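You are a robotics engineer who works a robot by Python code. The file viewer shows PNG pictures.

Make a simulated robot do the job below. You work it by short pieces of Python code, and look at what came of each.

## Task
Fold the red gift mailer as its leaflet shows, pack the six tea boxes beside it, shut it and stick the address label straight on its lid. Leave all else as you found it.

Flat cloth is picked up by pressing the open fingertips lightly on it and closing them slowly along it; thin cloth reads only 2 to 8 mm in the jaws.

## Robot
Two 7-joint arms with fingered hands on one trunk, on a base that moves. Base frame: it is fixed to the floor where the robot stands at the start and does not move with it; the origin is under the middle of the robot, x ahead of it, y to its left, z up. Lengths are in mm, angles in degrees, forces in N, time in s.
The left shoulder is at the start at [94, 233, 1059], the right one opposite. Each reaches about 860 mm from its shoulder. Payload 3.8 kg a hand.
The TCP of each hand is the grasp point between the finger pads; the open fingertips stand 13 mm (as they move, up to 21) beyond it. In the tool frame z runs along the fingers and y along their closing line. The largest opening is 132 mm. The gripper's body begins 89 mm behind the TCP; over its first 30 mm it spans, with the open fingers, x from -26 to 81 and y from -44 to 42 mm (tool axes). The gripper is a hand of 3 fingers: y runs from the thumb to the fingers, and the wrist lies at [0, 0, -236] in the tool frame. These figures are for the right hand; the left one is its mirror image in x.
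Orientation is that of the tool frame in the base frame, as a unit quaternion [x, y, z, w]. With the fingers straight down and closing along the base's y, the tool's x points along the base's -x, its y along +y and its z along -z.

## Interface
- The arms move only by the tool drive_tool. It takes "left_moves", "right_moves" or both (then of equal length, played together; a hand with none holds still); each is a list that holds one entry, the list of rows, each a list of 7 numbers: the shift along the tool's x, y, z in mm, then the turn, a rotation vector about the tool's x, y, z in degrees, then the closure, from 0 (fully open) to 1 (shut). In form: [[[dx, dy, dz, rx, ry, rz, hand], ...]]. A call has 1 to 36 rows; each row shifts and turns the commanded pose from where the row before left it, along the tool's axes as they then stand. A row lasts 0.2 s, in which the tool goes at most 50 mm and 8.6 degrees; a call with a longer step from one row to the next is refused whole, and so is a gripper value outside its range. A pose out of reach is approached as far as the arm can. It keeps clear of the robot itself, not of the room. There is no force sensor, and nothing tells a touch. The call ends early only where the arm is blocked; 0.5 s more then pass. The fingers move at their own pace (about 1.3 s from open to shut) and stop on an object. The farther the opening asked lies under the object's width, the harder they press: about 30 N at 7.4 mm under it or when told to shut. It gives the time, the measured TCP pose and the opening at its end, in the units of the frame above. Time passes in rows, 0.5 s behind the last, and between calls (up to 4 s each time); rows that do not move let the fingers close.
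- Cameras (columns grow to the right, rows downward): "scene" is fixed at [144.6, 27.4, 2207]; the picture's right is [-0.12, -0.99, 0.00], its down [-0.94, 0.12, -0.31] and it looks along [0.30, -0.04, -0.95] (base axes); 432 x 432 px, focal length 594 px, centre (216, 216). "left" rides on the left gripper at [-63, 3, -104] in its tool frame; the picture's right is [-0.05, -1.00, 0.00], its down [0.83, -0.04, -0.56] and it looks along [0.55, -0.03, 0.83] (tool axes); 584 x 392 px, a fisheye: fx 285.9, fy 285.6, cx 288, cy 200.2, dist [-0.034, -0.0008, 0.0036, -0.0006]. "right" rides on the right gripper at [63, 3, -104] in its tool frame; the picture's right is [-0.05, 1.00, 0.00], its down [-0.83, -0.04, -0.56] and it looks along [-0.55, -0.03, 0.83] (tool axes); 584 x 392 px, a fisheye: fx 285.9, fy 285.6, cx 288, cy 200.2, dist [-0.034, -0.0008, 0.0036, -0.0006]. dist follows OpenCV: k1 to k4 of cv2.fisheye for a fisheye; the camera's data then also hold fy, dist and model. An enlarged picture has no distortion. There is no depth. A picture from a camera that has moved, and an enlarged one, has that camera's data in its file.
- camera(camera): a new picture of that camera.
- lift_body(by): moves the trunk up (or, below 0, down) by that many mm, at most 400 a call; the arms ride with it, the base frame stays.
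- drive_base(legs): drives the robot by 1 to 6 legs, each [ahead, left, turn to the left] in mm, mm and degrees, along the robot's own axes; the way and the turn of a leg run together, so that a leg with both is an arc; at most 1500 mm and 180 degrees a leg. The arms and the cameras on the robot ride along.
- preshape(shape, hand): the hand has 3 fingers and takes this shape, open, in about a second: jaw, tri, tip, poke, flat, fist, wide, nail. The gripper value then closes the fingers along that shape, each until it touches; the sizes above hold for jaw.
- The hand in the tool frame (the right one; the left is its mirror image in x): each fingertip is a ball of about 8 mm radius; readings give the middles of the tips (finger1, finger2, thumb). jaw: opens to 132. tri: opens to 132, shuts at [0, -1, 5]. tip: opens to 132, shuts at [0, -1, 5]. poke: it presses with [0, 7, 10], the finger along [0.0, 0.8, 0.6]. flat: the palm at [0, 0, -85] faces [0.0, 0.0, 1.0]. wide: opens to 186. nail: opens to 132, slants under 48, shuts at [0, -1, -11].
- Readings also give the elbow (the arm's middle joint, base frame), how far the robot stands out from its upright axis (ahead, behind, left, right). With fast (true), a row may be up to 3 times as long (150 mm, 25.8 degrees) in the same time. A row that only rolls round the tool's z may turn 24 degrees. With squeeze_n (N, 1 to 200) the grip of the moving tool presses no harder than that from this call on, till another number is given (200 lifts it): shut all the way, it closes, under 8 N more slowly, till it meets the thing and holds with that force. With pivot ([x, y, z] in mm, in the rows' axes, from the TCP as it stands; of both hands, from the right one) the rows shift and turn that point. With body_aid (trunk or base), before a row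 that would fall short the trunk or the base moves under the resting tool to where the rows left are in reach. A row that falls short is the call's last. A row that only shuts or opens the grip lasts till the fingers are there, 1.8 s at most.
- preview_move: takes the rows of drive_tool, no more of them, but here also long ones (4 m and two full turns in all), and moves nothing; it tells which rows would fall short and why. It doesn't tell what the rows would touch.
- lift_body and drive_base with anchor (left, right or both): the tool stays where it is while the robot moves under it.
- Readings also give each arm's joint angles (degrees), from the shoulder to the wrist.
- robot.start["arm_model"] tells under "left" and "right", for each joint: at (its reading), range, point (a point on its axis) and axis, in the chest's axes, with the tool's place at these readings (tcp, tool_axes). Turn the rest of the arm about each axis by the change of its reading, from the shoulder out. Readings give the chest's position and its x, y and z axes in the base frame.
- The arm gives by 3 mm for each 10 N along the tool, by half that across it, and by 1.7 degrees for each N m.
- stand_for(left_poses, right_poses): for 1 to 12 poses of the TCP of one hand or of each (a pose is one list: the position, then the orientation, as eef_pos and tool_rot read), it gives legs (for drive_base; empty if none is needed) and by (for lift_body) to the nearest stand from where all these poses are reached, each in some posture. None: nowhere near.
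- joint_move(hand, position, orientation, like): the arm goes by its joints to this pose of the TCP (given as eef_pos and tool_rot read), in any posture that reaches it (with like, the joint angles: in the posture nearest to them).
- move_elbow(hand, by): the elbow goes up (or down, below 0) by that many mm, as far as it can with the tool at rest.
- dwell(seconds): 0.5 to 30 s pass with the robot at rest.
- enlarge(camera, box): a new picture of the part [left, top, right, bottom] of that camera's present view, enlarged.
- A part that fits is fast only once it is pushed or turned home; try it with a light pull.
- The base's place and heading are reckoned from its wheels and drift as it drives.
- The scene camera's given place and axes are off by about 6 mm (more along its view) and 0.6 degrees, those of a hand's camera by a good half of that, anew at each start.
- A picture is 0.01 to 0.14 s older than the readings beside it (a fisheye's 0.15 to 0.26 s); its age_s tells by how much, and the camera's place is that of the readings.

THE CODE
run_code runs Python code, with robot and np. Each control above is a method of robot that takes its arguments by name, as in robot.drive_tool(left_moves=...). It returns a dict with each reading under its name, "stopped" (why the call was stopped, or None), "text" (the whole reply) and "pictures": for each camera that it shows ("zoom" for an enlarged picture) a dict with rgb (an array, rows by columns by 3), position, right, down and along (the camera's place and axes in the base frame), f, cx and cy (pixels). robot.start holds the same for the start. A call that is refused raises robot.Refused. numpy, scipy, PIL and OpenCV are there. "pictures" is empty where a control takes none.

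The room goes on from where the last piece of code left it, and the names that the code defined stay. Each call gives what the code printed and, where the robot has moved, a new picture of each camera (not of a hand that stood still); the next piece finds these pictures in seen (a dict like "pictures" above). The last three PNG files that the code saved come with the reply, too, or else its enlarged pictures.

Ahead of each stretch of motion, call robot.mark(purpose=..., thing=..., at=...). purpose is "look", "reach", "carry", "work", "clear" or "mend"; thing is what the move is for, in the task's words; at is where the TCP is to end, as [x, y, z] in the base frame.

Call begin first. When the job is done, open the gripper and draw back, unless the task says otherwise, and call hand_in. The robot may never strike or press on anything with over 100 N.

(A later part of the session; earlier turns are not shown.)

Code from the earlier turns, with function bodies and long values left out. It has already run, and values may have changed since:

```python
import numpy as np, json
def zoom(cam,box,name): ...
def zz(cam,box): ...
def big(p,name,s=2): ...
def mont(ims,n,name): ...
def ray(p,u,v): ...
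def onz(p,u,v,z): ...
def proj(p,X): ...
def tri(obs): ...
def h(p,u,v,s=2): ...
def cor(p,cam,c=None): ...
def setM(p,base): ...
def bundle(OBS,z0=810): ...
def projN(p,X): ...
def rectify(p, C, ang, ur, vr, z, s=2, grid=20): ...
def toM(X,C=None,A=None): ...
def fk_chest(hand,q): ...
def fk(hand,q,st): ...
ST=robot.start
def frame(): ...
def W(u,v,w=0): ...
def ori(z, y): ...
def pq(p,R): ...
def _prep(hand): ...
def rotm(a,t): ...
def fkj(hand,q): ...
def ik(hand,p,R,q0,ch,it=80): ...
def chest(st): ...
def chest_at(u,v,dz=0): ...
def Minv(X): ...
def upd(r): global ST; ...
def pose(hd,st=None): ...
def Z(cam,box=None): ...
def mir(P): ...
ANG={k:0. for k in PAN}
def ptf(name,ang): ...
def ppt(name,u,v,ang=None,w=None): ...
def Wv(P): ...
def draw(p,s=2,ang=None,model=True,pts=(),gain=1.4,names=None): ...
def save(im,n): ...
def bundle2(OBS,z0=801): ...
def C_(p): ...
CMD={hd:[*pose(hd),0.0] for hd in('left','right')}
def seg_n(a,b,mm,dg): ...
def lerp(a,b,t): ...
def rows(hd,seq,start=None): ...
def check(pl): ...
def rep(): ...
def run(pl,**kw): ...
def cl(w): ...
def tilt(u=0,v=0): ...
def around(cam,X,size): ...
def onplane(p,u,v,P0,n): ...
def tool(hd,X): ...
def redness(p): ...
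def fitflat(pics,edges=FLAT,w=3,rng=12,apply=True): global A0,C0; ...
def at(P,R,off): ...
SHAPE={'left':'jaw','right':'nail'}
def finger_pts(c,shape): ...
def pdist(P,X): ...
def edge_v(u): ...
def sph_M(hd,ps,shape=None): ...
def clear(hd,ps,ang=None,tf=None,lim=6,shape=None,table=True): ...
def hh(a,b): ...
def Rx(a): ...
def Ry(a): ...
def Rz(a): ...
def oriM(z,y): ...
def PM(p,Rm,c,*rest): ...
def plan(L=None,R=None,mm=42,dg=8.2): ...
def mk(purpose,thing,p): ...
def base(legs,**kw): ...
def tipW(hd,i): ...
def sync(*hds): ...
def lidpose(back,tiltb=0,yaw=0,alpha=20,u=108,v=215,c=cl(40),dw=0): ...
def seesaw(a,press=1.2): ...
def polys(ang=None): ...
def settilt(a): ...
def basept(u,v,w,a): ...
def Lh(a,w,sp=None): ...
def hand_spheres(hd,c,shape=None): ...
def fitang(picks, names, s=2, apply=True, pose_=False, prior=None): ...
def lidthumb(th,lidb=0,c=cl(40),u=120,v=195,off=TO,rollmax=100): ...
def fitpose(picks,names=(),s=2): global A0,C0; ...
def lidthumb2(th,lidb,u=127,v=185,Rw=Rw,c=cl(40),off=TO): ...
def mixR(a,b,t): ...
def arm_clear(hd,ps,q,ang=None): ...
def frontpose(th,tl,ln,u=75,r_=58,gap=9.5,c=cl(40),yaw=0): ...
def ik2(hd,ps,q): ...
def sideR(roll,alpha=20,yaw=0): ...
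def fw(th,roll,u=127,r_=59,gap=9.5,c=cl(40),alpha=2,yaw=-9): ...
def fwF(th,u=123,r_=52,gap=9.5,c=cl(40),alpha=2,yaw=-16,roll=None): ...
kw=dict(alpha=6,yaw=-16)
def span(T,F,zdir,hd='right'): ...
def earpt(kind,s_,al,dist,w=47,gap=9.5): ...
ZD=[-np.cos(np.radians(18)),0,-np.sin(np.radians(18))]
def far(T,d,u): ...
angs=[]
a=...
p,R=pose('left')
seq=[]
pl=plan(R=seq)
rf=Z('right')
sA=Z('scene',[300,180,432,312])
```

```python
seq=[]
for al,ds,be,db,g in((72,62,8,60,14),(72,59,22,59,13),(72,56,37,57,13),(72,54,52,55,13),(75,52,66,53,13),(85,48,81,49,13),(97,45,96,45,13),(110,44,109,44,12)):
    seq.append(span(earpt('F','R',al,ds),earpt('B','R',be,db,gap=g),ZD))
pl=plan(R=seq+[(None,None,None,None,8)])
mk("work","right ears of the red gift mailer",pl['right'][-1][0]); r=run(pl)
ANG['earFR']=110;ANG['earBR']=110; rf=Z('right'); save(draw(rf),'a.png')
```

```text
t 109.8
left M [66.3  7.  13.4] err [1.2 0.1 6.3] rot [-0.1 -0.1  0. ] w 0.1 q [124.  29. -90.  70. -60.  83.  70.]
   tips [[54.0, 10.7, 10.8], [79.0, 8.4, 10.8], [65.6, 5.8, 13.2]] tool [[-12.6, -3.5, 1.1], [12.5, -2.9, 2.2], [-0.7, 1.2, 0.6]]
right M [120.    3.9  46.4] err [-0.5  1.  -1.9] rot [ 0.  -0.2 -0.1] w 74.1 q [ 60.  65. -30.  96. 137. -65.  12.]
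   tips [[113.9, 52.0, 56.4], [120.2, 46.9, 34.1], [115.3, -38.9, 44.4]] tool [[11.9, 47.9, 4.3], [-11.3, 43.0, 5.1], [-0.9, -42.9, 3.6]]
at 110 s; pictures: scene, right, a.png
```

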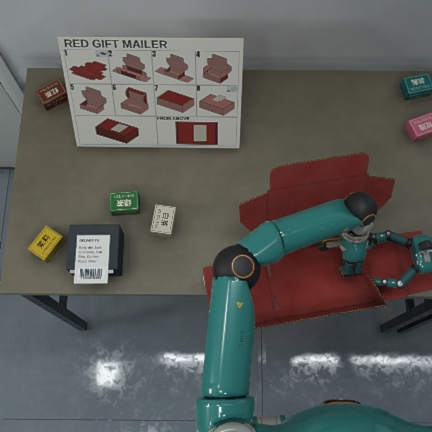

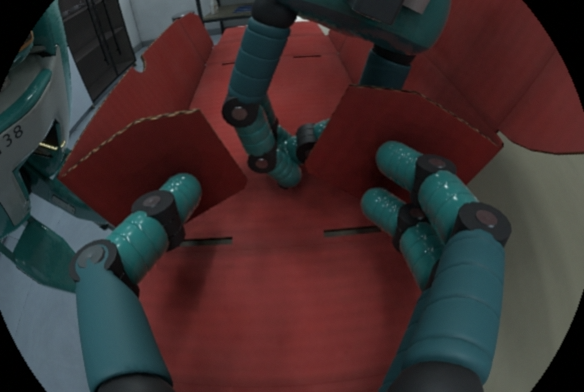

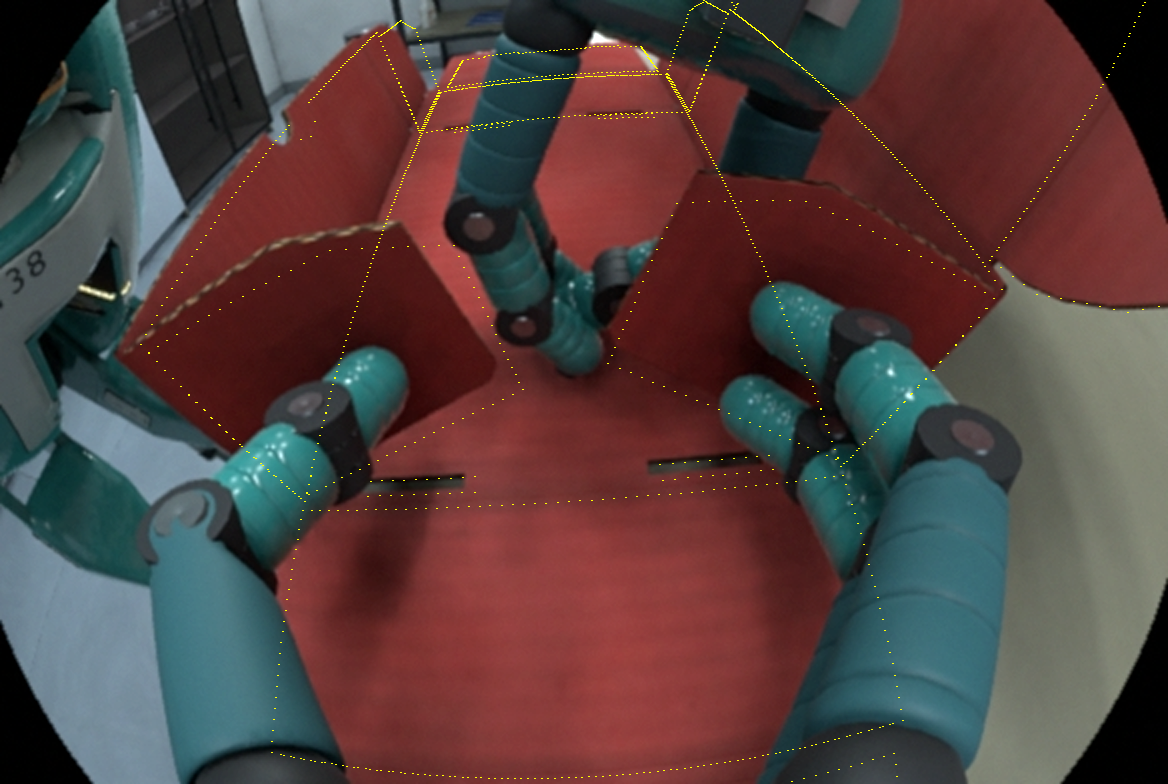

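```python
c=CMD['right']
pl=plan(R=[(None,None,None,None,4),(c[0]+frame()@[52,0,12],None,None,20)])
mk("clear","right ears of the red gift mailer",pl['right'][-1][0]); r=run(pl)
ANG.update(earFR=80,earBR=80,front=77,back=72); rf=Z('right'); save(draw(rf),'a.png')
sA=Z('scene',[300,180,432,312]); save(draw(sA),'b.png')
```

```text
t 112.6
left M [66.3  7.  13.4] err [1.2 0.1 6.3] rot [-0.1 -0.1  0. ] w 0.1 q [124.  29. -90.  71. -60.  83.  70.]
   tips [[54.0, 10.7, 10.8], [79.0, 8.4, 10.8], [65.6, 5.8, 13.2]] tool [[-12.6, -3.5, 1.1], [12.5, -2.9, 2.2], [-0.7, 1.2, 0.6]]
right M [171.2   3.9  58.7] err [-1.3  1.  -1.6] rot [ 0.  -0.2 -0.1] w 73.1 q [ 59.  69. -28.  91. 141. -72.   8.]
   tips [[163.9, 50.5, 68.5], [172.4, 49.1, 45.5], [165.5, -42.6, 57.0]] tool [[12.1, 46.3, 5.5], [-12.4, 45.2, 4.5], [-0.3, -46.7, 4.4]]
at 114 s; pictures: scene, right, a.png, b.png
```

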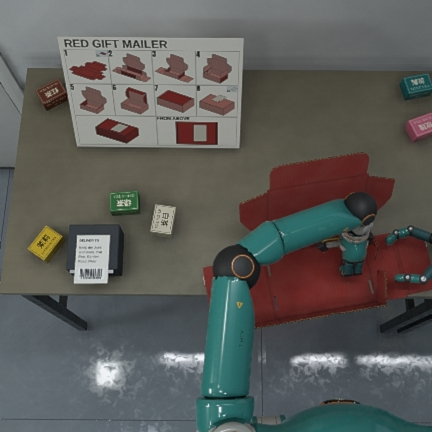

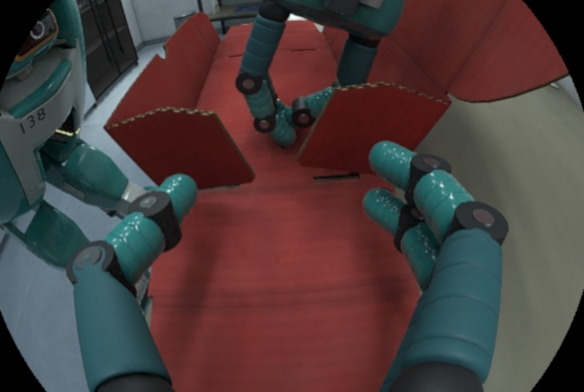

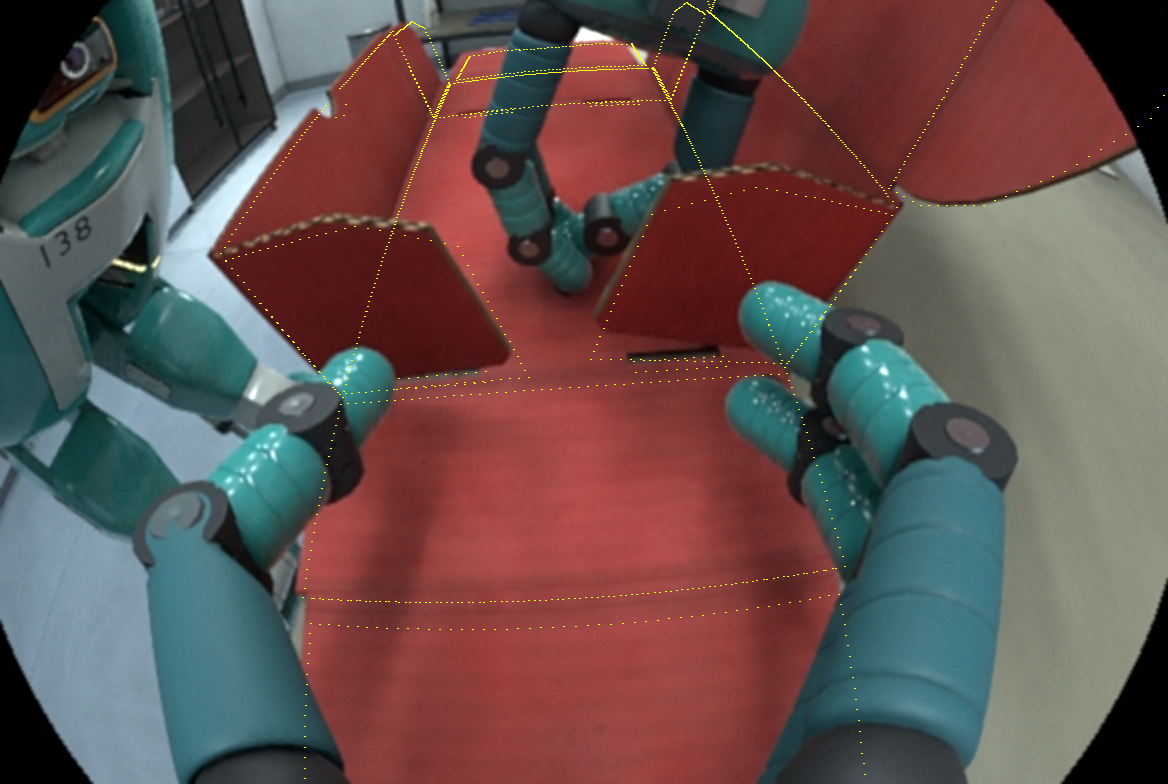

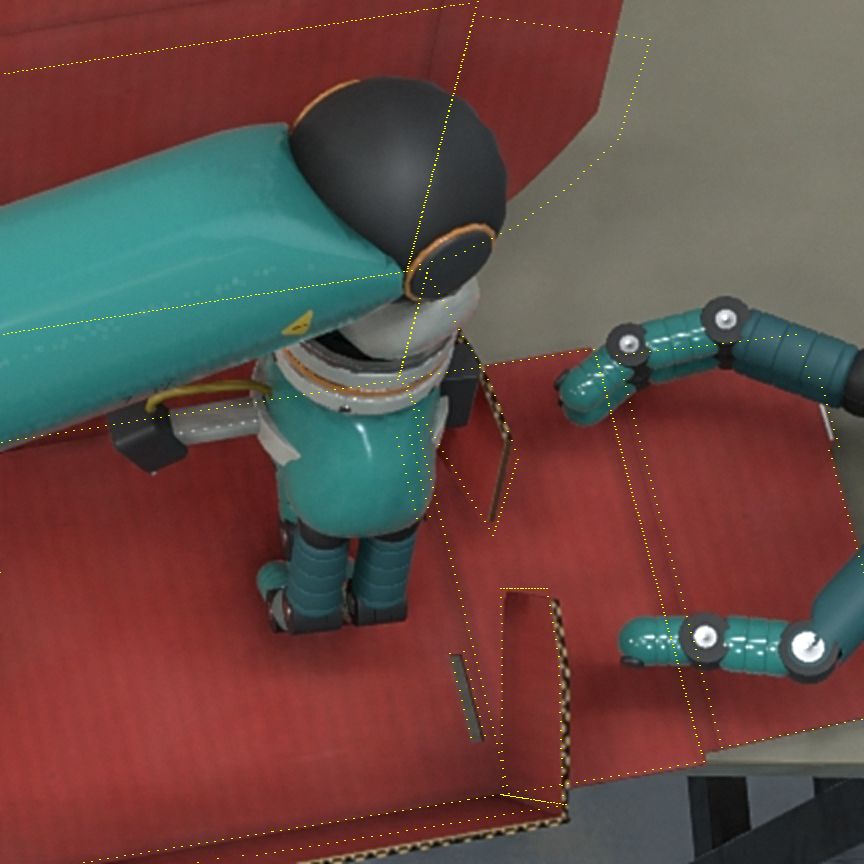

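```python
fitang([(rf,(213,256),'front',(121,-151)),(rf,(430,228),'earFR',(196,-134)),(rf,(340,218),'earFR',(172,-147)),(rf,(671,179),'earBR',(196,134)),(rf,(770,166),'earBR',(172,147)),(rf,(900,204),'back',(121,150)),(sA,(565,820),'front',(121,-151)),(sA,(556,598),'earFR',(196,-134)),(sA,(492,520),'earBR',(196,134)),(sA,(510,440),'earBR',(172,147))],['front','earFR','back','earBR'])
sync('right')
def eartop(w,u=119):
    Rm=Rx(-90+7.5)@oriM([-1,0,0.03],[0,0,1]); T=np.array([u,-46.5,w]); return (W(*(T-Rm@np.array([0,-46.2,4.2]))),frame()@Rm,cl(74))
up={**ANG,'front':90,'back':90}
for w_ in(103,90,76):
    ps=eartop(w_); X,rr,N=sph_M('right',ps); print(w_,X[[N.index(k) for k in('f1tip','f2tip','thtip')]].round(1).tolist(),clear('right',ps,ANG if w_>80 else up,lim=8))
ZDL=[np.cos(np.radians(33)),0,-np.sin(np.radians(33))]
sv=dict(ANG); ANG.update(front=90,back=90)
LS=[];la_=[]
for al,ds,g,d,uf in((0,62,17,112,-188),(0,62,11,124,-194),(16,62,9.5,138,-204),(32,62,9.5,149,-215),(50,62,9.5,149,-220),(54,62,9.5,149,-202),(54,62,9.5,149,-183)):
    F=earpt('F','L',al,ds,w=43,gap=g); LS.append(span(far(F,d,uf),F,ZDL)); la_.append((al,0))
for al,ds,be,db,g in((56,61,8,61,13),(58,59,22,59,11),(60,57,37,57,10),(63,54,52,54,10),(70,50,67,50,10),(83,46,82,46,10),(96,42,97,42,10),(108,41,112,41,10)):
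    LS.append(span(earpt('B','L',be,db,w=43,gap=g),earpt('F','L',al,ds,w=43),ZDL)); la_.append((al,be))
q=ST['left_joint angles']
for ps,(al,be) in zip(LS,la_):
    a={**ANG,'earFL':al,'earBL':be}; q,e,m,d=arm_clear('left',ps,q,a); print(al,be,round(132*(1-ps[2])),Minv(ps[0]).round(),e,m,d,clear('left',ps,a,lim=4))
print(q.round()); ANG.update(sv)
```

```text
{'front': np.float64(72.9), 'earFR': np.float64(80.2), 'back': np.float64(75.3), 'earBR': np.float64(86.1)} [] res [ 2.4  1.7  2.2 13.7 11.3  6.2  0.6  1.7 15.2 17. ]
103 [[120.4, 42.4, 126.8], [120.4, 45.5, 103.0], [119.0, -46.3, 103.0]] {}
90 [[120.4, 42.4, 113.8], [120.4, 45.5, 90.0], [119.0, -46.3, 90.0]] {'earFR/thtip': 6.1, 'earFR/thl0': -0.1, 'earBR/f2tip': 2.7, 'earBR/f2l0': 1.7}
76 [[120.4, 42.4, 99.8], [120.4, 45.5, 76.0], [119.0, -46.3, 76.0]] {'earFR/thtip': 0.9, 'earFR/thl0': -2.9, 'earBR/f2tip': -1.9, 'earBR/f2l0': -2.2}
0 0 95 [-189.  -42.   45.] 0.0 11 (154, 'innerL') {}
0 0 107 [-192.  -30.   45.] 0.0 11 (155, 'innerL') {'earFL/f1tip': 1.9, 'earFL/f1l0': 1.2, 'earFL/f2tip': 0.7, 'earFL/f2l0': -0.1}
16 0 121 [-197.   -5.   45.] 0.0 14 (158, 'innerL') {'earFL/f1tip': 2.2, 'earFL/f1l0': 2.4, 'earFL/f2tip': -3.3, 'earFL/f2l0': -3.1}
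32 0 132 [-200.   16.   45.] 0.0 14 (158, 'innerL') {'earFL/f1tip': 4.0, 'earFL/f2tip': -5.7, 'earFL/f2l0': -4.1}
50 0 132 [-197.   30.   45.] 0.0 12 (155, 'innerL') {'earFL/f2tip': -7.5, 'earFL/f2l0': -3.9}
54 0 132 [-187.   35.   45.] 0.0 17 (152, 'innerL') {'earFL/f2tip': -7.2, 'earFL/f2l0': -3.7}
54 0 132 [-177.   38.   45.] 0.0 23 (148, 'innerL') {'earFL/f2tip': -6.7, 'earFL/f2l0': -3.8}
56 8 104 [-176.   24.   45.] 0.0 18 (148, 'innerL') {'earFL/f2tip': -7.0, 'earFL/f2l0': -2.9, 'earBL/thtip': 3.3, 'earBL/thl0': 3.5}
58 22 88 [-173.   15.   45.] 0.0 15 (146, 'innerL') {'earFL/f2tip': -7.2, 'earFL/f2l0': -2.7, 'earBL/thtip': 1.3, 'earBL/thl0': 2.9}
60 37 73 [-169.    8.   45.] 0.0 15 (143, 'innerL') {'earFL/f2tip': -7.2, 'earFL/f2l0': -2.5, 'earBL/thtip': 0.3, 'earBL/thl0': 3.3}
63 52 63 [-161.    3.   45.] 0.0 16 (141, 'innerL') {'earFL/f2tip': -7.2, 'earFL/f2l0': -2.3, 'earBL/thtip': 0.4}
70 67 57 [-152.    0.   45.] 0.0 18 (138, 'innerL') {'earFL/f2tip': -7.3, 'earFL/f2l0': -2.5, 'earBL/thtip': 0.4}
83 82 54 [-140.   -0.   45.] 0.0 18 (132, 'flapL') {'earFL/f2tip': -7.6, 'earFL/f2l0': -3.1, 'earBL/thtip': 0.5}
96 97 57 [-129.   -1.   45.] 0.0 19 (121, 'flapL') {'earFL/f2tip': -7.6, 'earFL/f2l0': -3.5, 'earBL/thtip': 0.5, 'earBL/thl0': 4.0}
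108 112 59 [-120.   -0.   45.] 0.0 20 (109, 'flapL') {'earFL/f2tip': -7.3, 'earFL/f2l0': -3.8, 'earBL/thtip': 0.6, 'earBL/thl0': 3.2}
[ 82.  93. -68. 124. -42.  29.  24.]
at 114 s; pictures: none, as the robot has not moved
```

```python
ANG.update(back=66,earBR=81,front=73,earFR=80,lid=0)
rf=Z('right'); sA=Z('scene',[200,130,432,362]); save(draw(sA),'a.png'); rb=Z('right',[280,50,480,210]); save(draw(rb),'b.png'); save(draw(rf),'c.png')
```

```text
at 117 s; pictures: a.png, b.png, c.png
```

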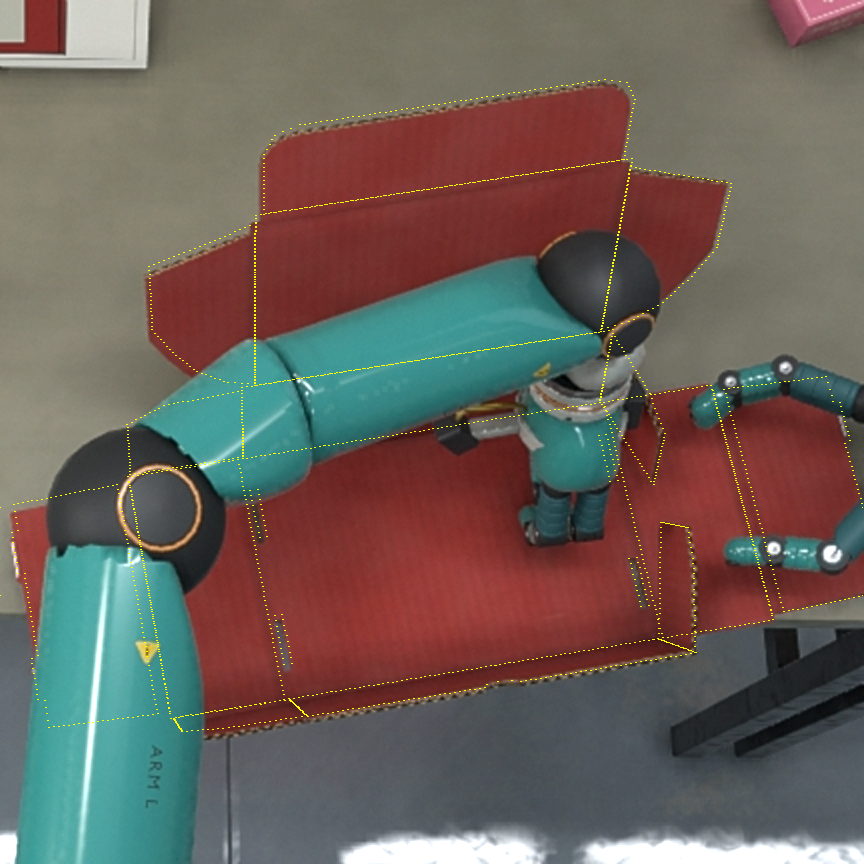

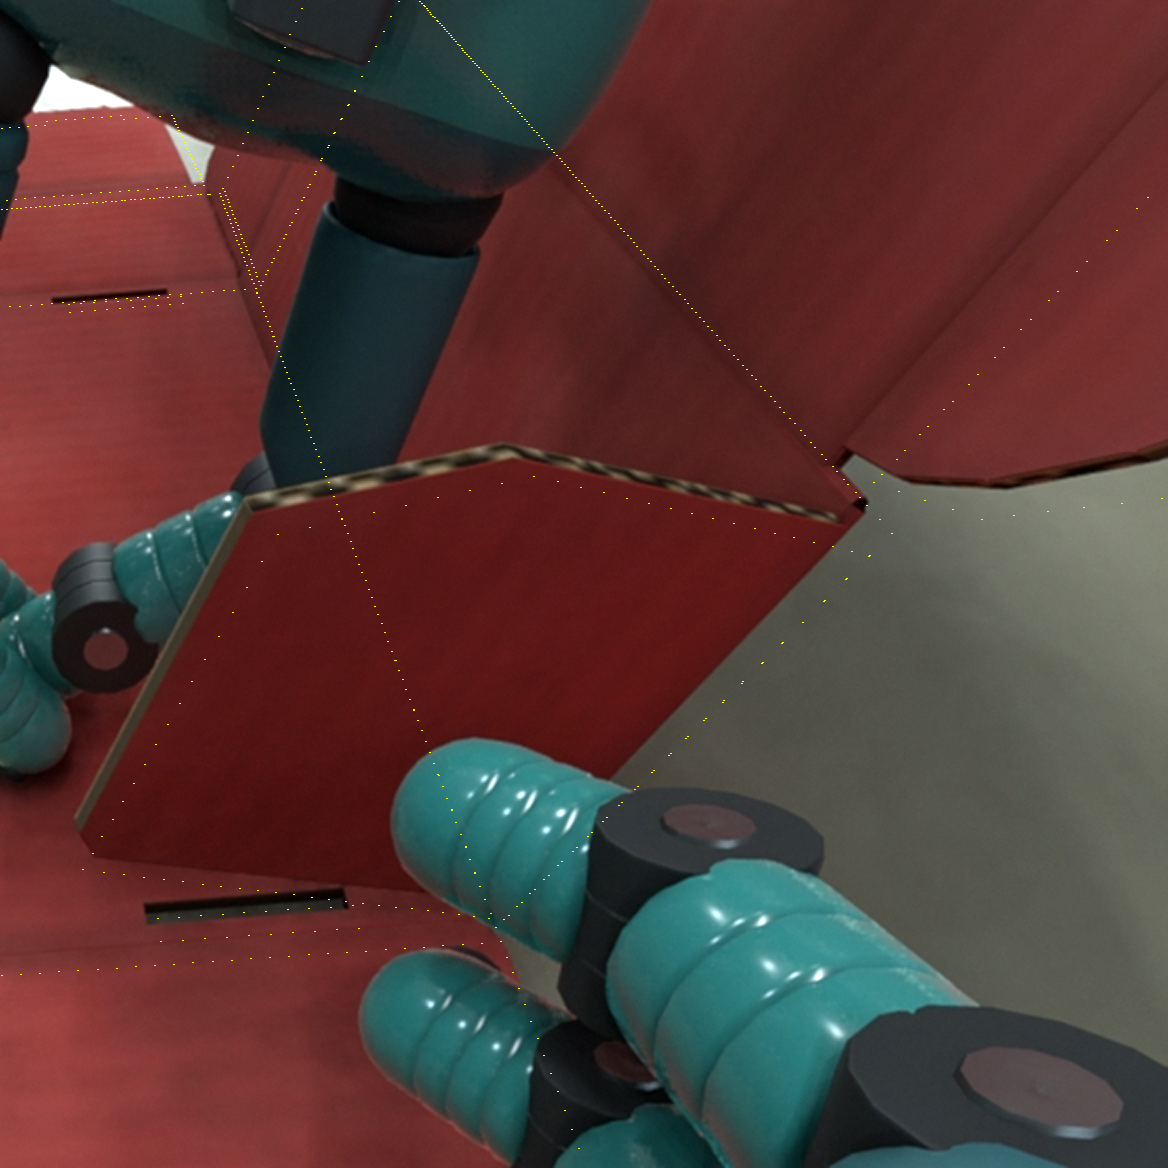

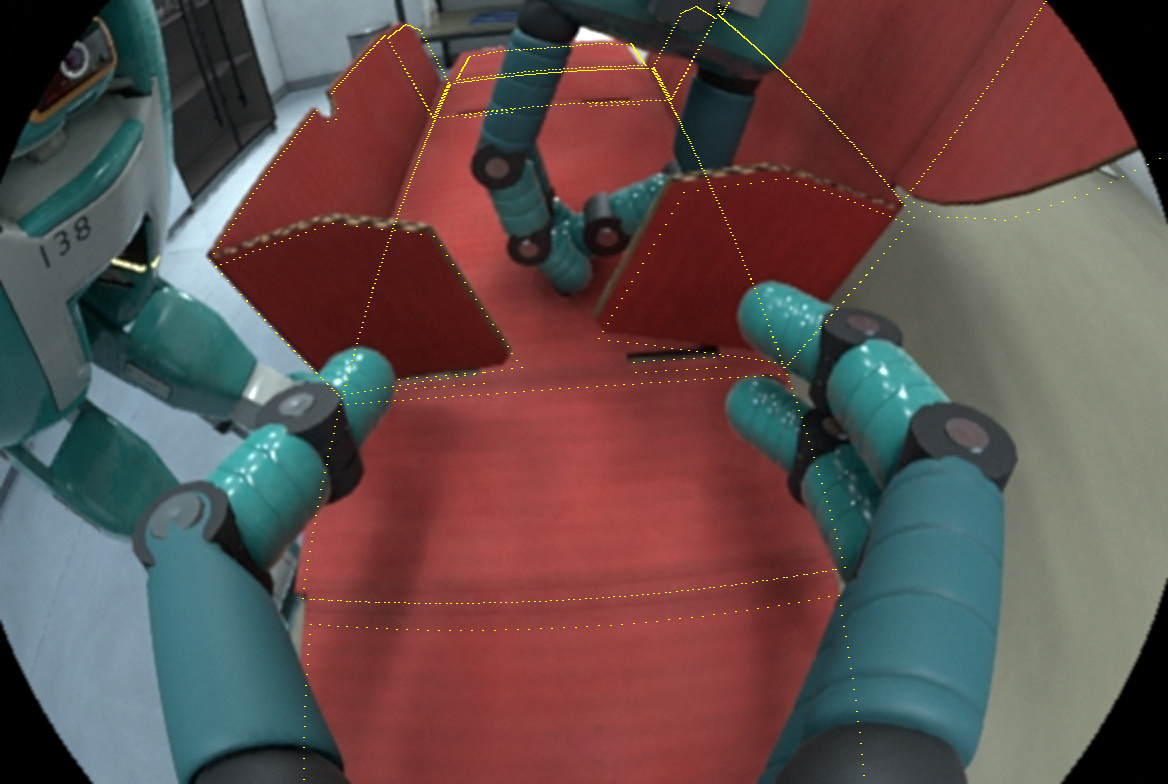

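```python
import inspect
names=[k for k,v in globals().items() if callable(v) and getattr(v,'__module__',None) in (None,'__main__',__name__) and not k.startswith('_')]
print(names)
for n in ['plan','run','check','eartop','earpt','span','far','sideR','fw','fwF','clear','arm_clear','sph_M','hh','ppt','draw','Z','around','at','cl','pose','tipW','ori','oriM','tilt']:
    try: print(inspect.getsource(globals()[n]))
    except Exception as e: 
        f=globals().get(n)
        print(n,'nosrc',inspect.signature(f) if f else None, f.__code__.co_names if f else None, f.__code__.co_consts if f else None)
print(ANG)
rep()
for i,x in enumerate(LS): print(i,np.round(Minv(x[0]),1),x[2:], )
print(la_)
for c in ['scene','left','right']:
    p=Z(c); save(draw(p),'s_'+c+'.png')
```

```text
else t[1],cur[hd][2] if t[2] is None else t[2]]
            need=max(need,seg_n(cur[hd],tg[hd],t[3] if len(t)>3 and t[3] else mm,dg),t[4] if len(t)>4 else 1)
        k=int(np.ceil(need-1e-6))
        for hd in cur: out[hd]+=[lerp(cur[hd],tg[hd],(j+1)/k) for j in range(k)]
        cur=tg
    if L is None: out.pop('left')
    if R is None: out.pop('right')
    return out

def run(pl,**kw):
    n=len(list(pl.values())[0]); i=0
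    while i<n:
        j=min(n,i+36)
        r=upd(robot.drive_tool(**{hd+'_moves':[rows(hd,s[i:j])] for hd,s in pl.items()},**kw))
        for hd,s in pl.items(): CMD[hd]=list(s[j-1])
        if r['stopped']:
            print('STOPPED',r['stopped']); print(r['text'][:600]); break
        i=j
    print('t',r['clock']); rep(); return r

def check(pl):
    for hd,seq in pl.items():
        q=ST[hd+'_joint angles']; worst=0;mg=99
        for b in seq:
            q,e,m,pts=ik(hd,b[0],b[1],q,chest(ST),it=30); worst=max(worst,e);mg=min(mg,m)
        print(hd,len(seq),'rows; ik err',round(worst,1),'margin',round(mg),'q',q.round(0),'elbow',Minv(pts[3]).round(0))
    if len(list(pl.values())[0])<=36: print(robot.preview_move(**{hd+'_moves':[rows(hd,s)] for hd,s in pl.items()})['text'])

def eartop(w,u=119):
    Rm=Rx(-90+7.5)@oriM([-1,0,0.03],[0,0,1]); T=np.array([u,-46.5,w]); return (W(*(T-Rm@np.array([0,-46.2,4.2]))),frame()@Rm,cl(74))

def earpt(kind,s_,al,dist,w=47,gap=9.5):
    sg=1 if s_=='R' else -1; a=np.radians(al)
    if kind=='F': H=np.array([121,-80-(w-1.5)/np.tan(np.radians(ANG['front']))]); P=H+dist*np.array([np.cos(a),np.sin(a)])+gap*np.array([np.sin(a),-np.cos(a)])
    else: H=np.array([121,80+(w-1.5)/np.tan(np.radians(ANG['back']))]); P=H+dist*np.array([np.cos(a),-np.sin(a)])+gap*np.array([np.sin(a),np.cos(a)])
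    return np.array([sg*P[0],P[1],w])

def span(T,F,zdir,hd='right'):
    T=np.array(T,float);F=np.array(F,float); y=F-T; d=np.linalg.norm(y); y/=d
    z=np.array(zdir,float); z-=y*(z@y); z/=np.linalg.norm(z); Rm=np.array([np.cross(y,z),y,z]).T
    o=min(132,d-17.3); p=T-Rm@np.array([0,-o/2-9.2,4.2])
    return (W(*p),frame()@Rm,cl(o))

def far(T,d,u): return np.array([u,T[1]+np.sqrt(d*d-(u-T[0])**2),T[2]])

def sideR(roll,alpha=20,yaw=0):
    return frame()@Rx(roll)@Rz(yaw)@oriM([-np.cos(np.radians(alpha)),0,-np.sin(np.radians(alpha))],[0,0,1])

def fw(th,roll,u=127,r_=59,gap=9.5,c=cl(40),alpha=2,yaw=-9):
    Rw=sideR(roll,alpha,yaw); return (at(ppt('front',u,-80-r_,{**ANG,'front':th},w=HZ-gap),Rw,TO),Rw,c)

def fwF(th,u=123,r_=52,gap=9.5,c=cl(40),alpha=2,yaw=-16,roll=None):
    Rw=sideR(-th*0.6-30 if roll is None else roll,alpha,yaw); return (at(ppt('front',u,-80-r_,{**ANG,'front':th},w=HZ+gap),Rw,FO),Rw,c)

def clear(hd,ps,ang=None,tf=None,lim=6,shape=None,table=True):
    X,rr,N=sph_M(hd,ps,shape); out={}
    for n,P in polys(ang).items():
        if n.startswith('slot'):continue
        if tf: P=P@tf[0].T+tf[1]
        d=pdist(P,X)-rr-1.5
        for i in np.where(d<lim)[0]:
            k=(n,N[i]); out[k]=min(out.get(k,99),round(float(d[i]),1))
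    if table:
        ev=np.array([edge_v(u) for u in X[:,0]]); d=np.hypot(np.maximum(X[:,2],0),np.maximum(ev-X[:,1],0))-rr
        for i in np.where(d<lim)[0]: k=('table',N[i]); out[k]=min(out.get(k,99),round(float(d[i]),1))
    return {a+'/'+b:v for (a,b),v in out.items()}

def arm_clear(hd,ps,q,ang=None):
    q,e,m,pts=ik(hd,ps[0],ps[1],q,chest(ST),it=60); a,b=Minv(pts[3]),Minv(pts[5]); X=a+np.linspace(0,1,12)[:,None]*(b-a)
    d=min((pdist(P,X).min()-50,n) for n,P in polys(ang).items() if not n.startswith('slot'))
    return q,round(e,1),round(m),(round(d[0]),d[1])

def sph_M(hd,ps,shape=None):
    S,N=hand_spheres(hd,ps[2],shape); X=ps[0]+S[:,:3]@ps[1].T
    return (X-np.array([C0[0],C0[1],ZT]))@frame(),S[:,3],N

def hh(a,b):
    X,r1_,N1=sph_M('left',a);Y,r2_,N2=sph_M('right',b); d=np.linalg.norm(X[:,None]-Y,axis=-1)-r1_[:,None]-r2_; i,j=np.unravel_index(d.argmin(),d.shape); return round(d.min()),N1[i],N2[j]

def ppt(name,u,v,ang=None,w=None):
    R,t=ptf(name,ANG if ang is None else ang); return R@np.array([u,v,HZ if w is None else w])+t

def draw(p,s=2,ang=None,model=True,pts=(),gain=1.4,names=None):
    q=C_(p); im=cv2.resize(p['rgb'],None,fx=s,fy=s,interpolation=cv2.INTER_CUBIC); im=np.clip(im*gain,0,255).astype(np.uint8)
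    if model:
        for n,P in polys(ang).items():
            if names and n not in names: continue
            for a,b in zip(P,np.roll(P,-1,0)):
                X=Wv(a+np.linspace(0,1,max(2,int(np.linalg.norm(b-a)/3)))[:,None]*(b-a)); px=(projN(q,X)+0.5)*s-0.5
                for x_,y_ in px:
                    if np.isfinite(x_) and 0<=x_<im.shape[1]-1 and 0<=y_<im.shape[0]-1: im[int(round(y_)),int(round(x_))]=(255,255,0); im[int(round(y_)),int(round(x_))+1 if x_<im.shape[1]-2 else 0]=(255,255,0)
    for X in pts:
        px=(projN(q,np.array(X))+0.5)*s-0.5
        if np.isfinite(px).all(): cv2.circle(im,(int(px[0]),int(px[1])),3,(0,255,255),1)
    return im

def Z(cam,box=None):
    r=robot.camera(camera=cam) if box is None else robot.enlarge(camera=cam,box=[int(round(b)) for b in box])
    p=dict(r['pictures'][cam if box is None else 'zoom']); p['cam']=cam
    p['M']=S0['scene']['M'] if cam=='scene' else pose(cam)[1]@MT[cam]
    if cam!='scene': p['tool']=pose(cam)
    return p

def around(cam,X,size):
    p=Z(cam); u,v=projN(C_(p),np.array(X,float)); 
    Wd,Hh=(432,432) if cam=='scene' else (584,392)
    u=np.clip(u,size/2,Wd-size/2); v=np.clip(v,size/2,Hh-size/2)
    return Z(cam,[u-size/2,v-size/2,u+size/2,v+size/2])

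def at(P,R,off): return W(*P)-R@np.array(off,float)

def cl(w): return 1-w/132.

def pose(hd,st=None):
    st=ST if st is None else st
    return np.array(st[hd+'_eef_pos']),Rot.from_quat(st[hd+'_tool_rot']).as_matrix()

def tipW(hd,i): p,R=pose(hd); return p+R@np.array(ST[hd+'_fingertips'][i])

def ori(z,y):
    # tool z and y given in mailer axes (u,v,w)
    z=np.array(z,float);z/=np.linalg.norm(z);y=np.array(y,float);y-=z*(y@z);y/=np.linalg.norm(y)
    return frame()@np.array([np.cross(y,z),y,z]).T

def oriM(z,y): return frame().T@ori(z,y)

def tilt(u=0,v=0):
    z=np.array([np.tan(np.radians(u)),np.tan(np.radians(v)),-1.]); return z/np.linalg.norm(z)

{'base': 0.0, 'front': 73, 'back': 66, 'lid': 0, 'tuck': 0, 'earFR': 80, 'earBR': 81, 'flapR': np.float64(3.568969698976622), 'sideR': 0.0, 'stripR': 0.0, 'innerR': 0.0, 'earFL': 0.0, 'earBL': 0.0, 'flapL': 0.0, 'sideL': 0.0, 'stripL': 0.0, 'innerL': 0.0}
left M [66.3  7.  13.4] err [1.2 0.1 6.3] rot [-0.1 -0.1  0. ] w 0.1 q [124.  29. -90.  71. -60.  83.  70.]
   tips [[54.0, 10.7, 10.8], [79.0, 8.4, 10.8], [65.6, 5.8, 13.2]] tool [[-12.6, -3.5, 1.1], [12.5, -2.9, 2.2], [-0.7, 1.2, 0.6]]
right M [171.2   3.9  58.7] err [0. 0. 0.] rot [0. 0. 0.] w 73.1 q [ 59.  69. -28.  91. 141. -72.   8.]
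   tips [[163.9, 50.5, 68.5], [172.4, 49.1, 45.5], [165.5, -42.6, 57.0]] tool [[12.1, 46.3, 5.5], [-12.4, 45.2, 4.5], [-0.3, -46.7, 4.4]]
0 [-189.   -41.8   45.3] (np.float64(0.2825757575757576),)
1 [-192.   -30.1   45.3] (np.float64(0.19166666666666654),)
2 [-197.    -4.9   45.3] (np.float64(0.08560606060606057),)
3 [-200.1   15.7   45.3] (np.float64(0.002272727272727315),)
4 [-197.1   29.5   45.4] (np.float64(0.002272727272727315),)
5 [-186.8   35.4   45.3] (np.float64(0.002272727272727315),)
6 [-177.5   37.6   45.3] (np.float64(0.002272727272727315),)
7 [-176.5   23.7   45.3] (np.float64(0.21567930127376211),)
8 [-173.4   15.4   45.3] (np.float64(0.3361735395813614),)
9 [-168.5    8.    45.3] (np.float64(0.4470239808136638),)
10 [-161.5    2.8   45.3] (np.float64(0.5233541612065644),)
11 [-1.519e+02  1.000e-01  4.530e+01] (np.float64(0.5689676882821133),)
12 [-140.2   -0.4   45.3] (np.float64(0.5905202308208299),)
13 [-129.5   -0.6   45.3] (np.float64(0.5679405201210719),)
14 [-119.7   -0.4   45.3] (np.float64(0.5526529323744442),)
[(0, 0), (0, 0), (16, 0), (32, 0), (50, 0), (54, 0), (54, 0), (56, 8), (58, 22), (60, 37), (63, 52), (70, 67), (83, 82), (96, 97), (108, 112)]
at 122 s; pictures: s_scene.png, s_left.png, s_right.png
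```

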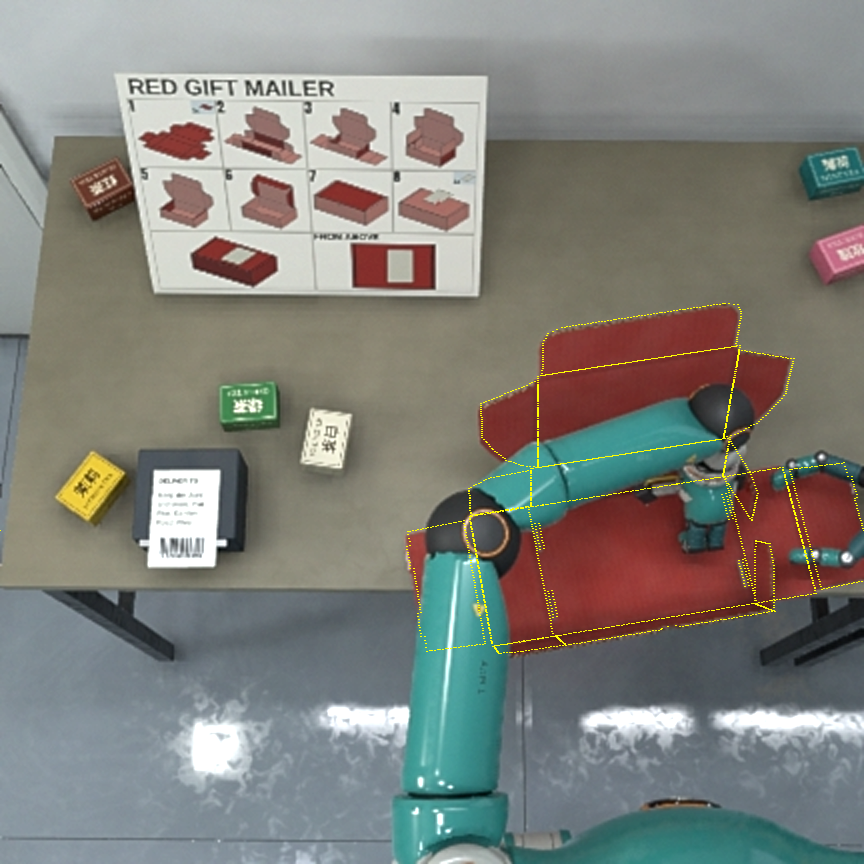

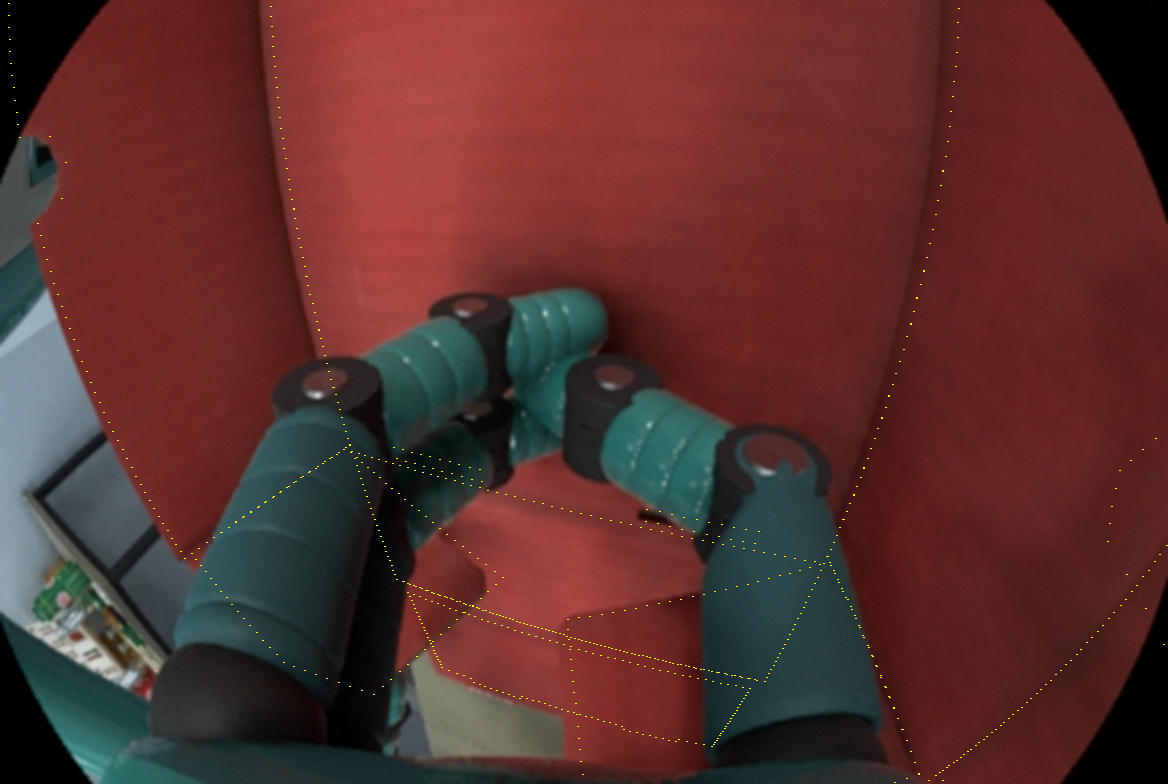

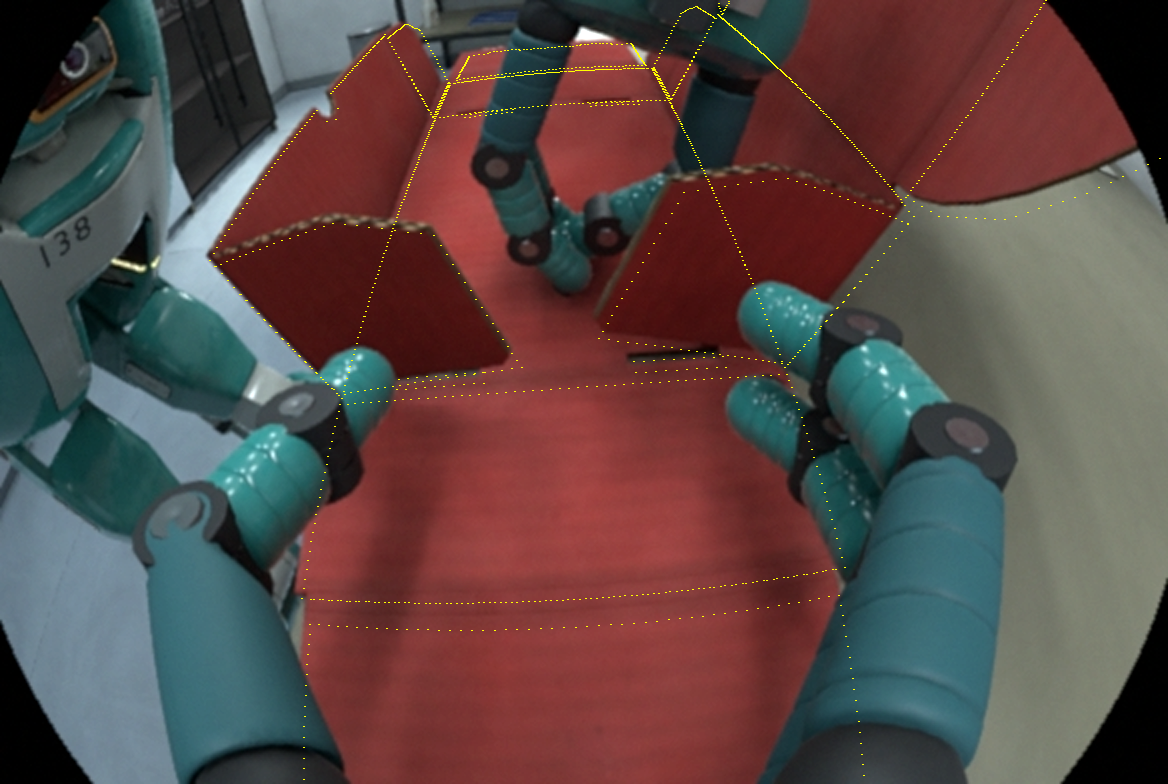

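```python
for o in (132,110,90,70,50,30,10,0):
    F,T=finger_pts(cl(o),'jaw'); print(o,np.round(F,0).tolist(),np.round(T,0).tolist())
for c in [('right',(140,60,440,260))]:
    p=Z(*c); save(draw(p,s=1),'z.png'); print(p['rgb'].shape)
```

```text
132 [[74.0, 6.0], [64.0, -20.0], [54.0, -52.0], [25.0, -90.0]] [[-75.0, 4.0], [-75.0, -19.0], [-62.0, -48.0], [-29.0, -88.0]]
110 [[63.0, 6.0], [60.0, -20.0], [53.0, -51.0], [25.0, -90.0]] [[-64.0, 4.0], [-67.0, -18.0], [-61.0, -47.0], [-29.0, -88.0]]
90 [[53.0, 6.0], [55.0, -19.0], [52.0, -50.0], [25.0, -90.0]] [[-54.0, 4.0], [-59.0, -17.0], [-59.0, -46.0], [-29.0, -88.0]]
70 [[43.0, 6.0], [50.0, -18.0], [51.0, -48.0], [25.0, -90.0]] [[-44.0, 4.0], [-51.0, -17.0], [-57.0, -45.0], [-29.0, -88.0]]
50 [[33.0, 6.0], [44.0, -17.0], [48.0, -47.0], [25.0, -90.0]] [[-34.0, 4.0], [-43.0, -16.0], [-54.0, -44.0], [-29.0, -88.0]]
30 [[23.0, 6.0], [37.0, -15.0], [45.0, -45.0], [25.0, -90.0]] [[-24.0, 4.0], [-35.0, -15.0], [-51.0, -43.0], [-29.0, -88.0]]
10 [[13.0, 6.0], [30.0, -13.0], [42.0, -44.0], [25.0, -90.0]] [[-14.0, 4.0], [-27.0, -14.0], [-47.0, -42.0], [-29.0, -88.0]]
0 [[-0.0, 2.0], [16.0, -15.0], [33.0, -43.0], [25.0, -90.0]] [[-1.0, 0.0], [-12.0, -16.0], [-37.0, -40.0], [-29.0, -88.0]]
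(584, 584, 3)
at 124 s; pictures: z.png
```

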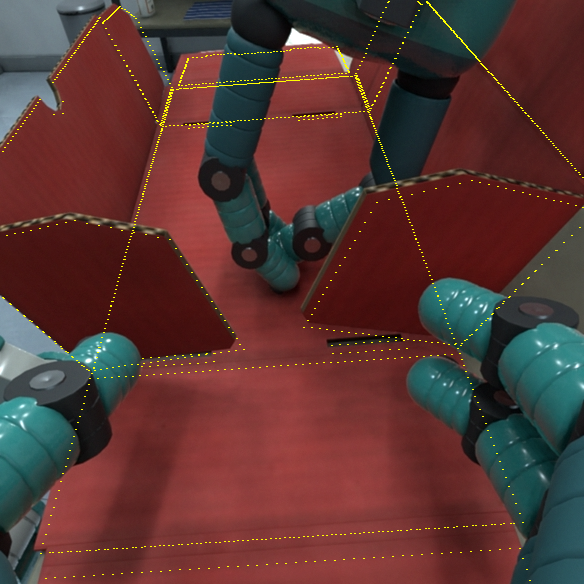

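```python
def span3(T,F2,zdir,xo=-12):
    # thumb tip at T, the finger tip at tool x=xo at F2
    T=np.array(T,float);F2=np.array(F2,float); d=np.linalg.norm(F2-T); dy=np.sqrt(d*d-144); o=min(132,dy-17)
    e=(F2-T)/d; z=np.array(zdir,float); z-=e*(z@e); z/=np.linalg.norm(z)
    Rm=np.array([np.cross(e,z),e,z]).T@Rz(np.degrees(np.arctan2(xo,dy)))
    p=T-Rm@np.array([0,-o/2-9,4.2]); return (W(*p),frame()@Rm,cl(o))
def earpress(tf,tb,al=81,s=43,dw=(0,0),ut=118):
    a={**ANG,'front':tf,'back':tb,'earFR':al,'earBR':al}; o=70
    EF=ppt('earFR',121+s,-(150-3*s/51)-8.5,a); EB=ppt('earBR',121+s,(150-3*s/51)+8.5,a)
    for _ in range(4):
        F,T=finger_pts(cl(o),'jaw'); sf=(F[1,0]-F[0,0])/(F[0,1]-F[1,1]); st=-(T[1,0]-T[0,0])/(T[0,1]-T[1,1])
        Tt=np.array([ut,EF[1]+st*(EF[0]-ut),EF[2]+dw[0]]); Ft=np.array([ut,EB[1]-sf*(EB[0]-ut),EB[2]+dw[1]])
        ps=span3(Tt,Ft,[-1,0,0]); o=132*(1-ps[2])
    return ps
for k in np.linspace(0,1,5):
    tf=73+(91-73)*k; tb=66+(91-66)*k; ps=earpress(tf,tb)
    print(round(tf),round(tb),Minv(ps[0]).round(1),round(132*(1-ps[2])),(frame().T@ps[1])[:,1].round(2),clear('right',ps,{**ANG,'front':tf,'back':tb,'earFR':81,'earBR':81},lim=3,shape='jaw'))
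def effang(hd,ps,name,ang,rng,shape=None):
    X,rr,N=sph_M(hd,ps,shape); last=None
    for a in rng:
        P=polys({**ang,name:a})[name]; d=pdist(P,X)-rr-1.5
        if d.min()<0: return a,N[d.argmin()]
    return None
A90={**ANG,'front':90.5,'back':90.5}
for i,ps in enumerate(LS):
    print(i,la_[i],effang('left',ps,'earFL',A90,range(135,-20,-1)),effang('left',ps,'earBL',A90,range(135 if i>6 else 0,-20,-1)),(frame().T@ps[1])[:,1].round(2))
```

```text
73 66 [122.2   6.6  92.9] 118 [0.   0.99 0.1 ] {'earFR/thl0': -1.4, 'earBR/f2l0': -1.9}
78 72 [122.2   4.5  91.3] 98 [-0.    0.99  0.12] {'earFR/thl0': -1.6, 'earBR/f2l0': -1.4}
82 78 [122.2   2.5  89. ] 80 [0.   0.99 0.14] {'earFR/thl0': -1.9, 'earBR/f2l0': -1.0}
86 85 [122.2   0.7  86. ] 62 [0.   0.99 0.16] {'earFR/thl0': -2.1, 'earBR/f2l0': -0.7}
91 91 [122.2  -1.   82.2] 44 [0.   0.98 0.19] {'earFR/thl0': -2.4, 'earBR/f2l0': -0.4}
0 (0, 0) (-7, 'f1l0') None [ 0.04 -1.    0.  ]
1 (0, 0) (-1, 'f2l0') None [ 0.09 -1.    0.  ]
2 (16, 0) (18, 'f2tip') None [ 0.15 -0.99  0.  ]
3 (32, 0) (37, 'f2tip') None [ 0.24 -0.97  0.  ]
4 (50, 0) (57, 'f2tip') None [ 0.35 -0.94  0.  ]
5 (54, 0) (60, 'f2tip') None [ 0.25 -0.97  0.  ]
6 (54, 0) (60, 'f2tip') (-17, 'thl0') [ 0.12 -0.99  0.  ]
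7 (56, 8) (62, 'f2tip') (4, 'thl0') [ 0.17 -0.99  0.  ]
8 (58, 22) (65, 'f2tip') (20, 'thtip') [ 0.19 -0.98  0.  ]
9 (60, 37) (67, 'f2tip') (36, 'thtip') [ 0.16 -0.99  0.  ]
10 (63, 52) (70, 'f2tip') (51, 'thtip') [ 0.1  -0.99  0.  ]
11 (70, 67) (78, 'f2tip') (66, 'thtip') [ 0.04 -1.    0.  ]
12 (83, 82) (92, 'f2tip') (81, 'thtip') [ 0.02 -1.    0.  ]
13 (96, 97) (106, 'f2tip') (96, 'thtip') [-0. -1.  0.]
14 (108, 112) (118, 'f2tip') (111, 'thtip') [-0.03 -1.    0.  ]
at 124 s; pictures: none, as the robot has not moved
```

```python
LS2=[]
for i,ps in enumerate(LS):
    Rm=frame().T@ps[1]; p=Minv(ps[0]); o=132*(1-ps[2])
    T=p+Rm@[0,-o/2-9.2,4.2]; F=p+Rm@[0,o/2+8.1,4.2]
    T[2]-=3;F[2]-=3
    if i>=12: F[0]-=5
    LS2.append(span(T,F,[np.cos(np.radians(33)),0,-np.sin(np.radians(33))]))
for i in (0,12,13,14): print(i,effang('left',LS2[i],'earFL',A90,range(135 if i else 0,-20,-1)),effang('left',LS2[i],'earBL',A90,range(135,-20,-1)),clear('left',LS2[i],{**A90,'earFL':la_[i][0]+9,'earBL':la_[i][1]},lim=5))
R0=CMD['left'][1]; Rf=LS2[0][1]
pL0=Minv(CMD['left'][0])
Lw=[(W(*(pL0+[0,4,30])),R0,1.0,20),
    (W(30,-5,112),mixR(R0,Rf,0.25),0.9),
    (W(-90,-20,128),mixR(R0,Rf,0.6),0.6),
    (W(-190,-40,112),mixR(R0,Rf,0.9),0.35),
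    (W(-232,-44,70),Rf,LS2[0][2]),
    (W(-222,-44,44),Rf,LS2[0][2]),]
r0=earpress(73,66,dw=(5,5))
Rw=[(W(168,5,80),mixR(CMD['right'][1],r0[1],0.5),r0[2]),(W(148,6,102),r0[1],r0[2]),(r0[0],r0[1],r0[2]),None,None,None]
SH=dict(SHAPE); SHAPE['right']='jaw'
pl=plan(L=Lw,R=Rw); q=ST['left_joint angles']
for a,b in zip(pl['left'],pl['right']):
    q,e,m,ac=arm_clear('left',a,q)
    print(Minv(a[0]).round(0),clear('left',a,lim=10),clear('right',b,lim=4),hh(a,b)[0],e,m,ac,arm_clear('left',a,q,A90)[3])
SHAPE.update(SH); check(pl)
```

```text
0 (-7, 'f1l0') None {}
12 (86, 'f2tip') (81, 'thtip') {'earFL/f2tip': 4.4, 'earBL/thtip': 0.5, 'earBL/thl0': 4.4}
13 (99, 'f2tip') (96, 'thtip') {'earFL/f2tip': 3.7, 'earBL/thtip': 0.5, 'earBL/thl0': 3.8}
14 (111, 'f2tip') (111, 'thtip') {'earFL/f2tip': 3.5, 'earBL/thtip': 0.5, 'earBL/thl0': 2.8}
[65.  9. 22.] {'base/f1tip': 9.1, 'base/f2tip': 9.9} {} 59 0.0 31 (44, 'lid') (-49, 'tuck')
[65. 11. 37.] {} {} 59 0.0 30 (48, 'tuck') (-49, 'tuck')
[53.  6. 62.] {} {} 84 0.0 34 (69, 'tuck') (-50, 'tuck')
[42.  0. 87.] {} {} 91 0.0 37 (89, 'tuck') (-31, 'tuck')
[ 30.  -5. 112.] {} {} 95 0.0 40 (109, 'tuck') (-6, 'tuck')
[-10. -10. 117.] {} {} 123 0.0 37 (122, 'tuck') (4, 'tuck')
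[-50. -15. 123.] {} {} 154 0.0 28 (142, 'tuck') (39, 'tuck')
[-90. -20. 128.] {} {'earFR/thl0': 3.3, 'earBR/f2l0': 2.7} 185 0.0 20 (162, 'flapL') (93, 'tuck')
[-123.  -27.  123.] {} {'earFR/thl0': 3.3, 'earBR/f2l0': 2.7} 217 0.0 15 (180, 'flapL') (118, 'flapL')
[-157.  -33.  117.] {} {'earFR/thl0': 3.3, 'earBR/f2l0': 2.7} 249 0.0 12 (207, 'flapL') (149, 'flapL')
[-190.  -40.  112.] {} {'earFR/thl0': 3.3, 'earBR/f2l0': 2.7} 282 0.0 10 (225, 'innerL') (188, 'flapL')
[-211.  -42.   91.] {} {'earFR/thl0': 3.3, 'earBR/f2l0': 2.7} 302 0.0 11 (209, 'innerL') (209, 'innerL')
[-232.  -44.   70.] {} {'earFR/thl0': 3.3, 'earBR/f2l0': 2.7} 323 0.0 13 (199, 'innerL') (199, 'innerL')
[-222.  -44.   44.] {'earFL/f2tip': 3.3, 'earFL/f2l0': 8.0} {'earFR/thl0': 3.3, 'earBR/f2l0': 2.7} 315 0.0 13 (172, 'innerL') (172, 'innerL')
left 14 rows; ik err 0.0 margin 10 q [ 83. 114. -82. 131. -13.  32. -11.] elbow [-589. -237.  336.]
right 14 rows; ik err 0.0 margin 26 q [ 53.  36.   3.  90. 123. -88.  17.] elbow [ 353. -277.    4.]
every row is in reach
left fingertips at the last pose, as now bent (base frame): [[372.0, -35.0, 832.0], [372.0, -49.0, 852.0], [368.0, -42.0, 842.0]]
right fingertips at the last pose, as now bent (base frame): [[480.0, -376.0, 915.0], [481.0, -376.0, 891.0], [390.0, -381.0, 894.0]]
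at 126 s; pictures: scene
```

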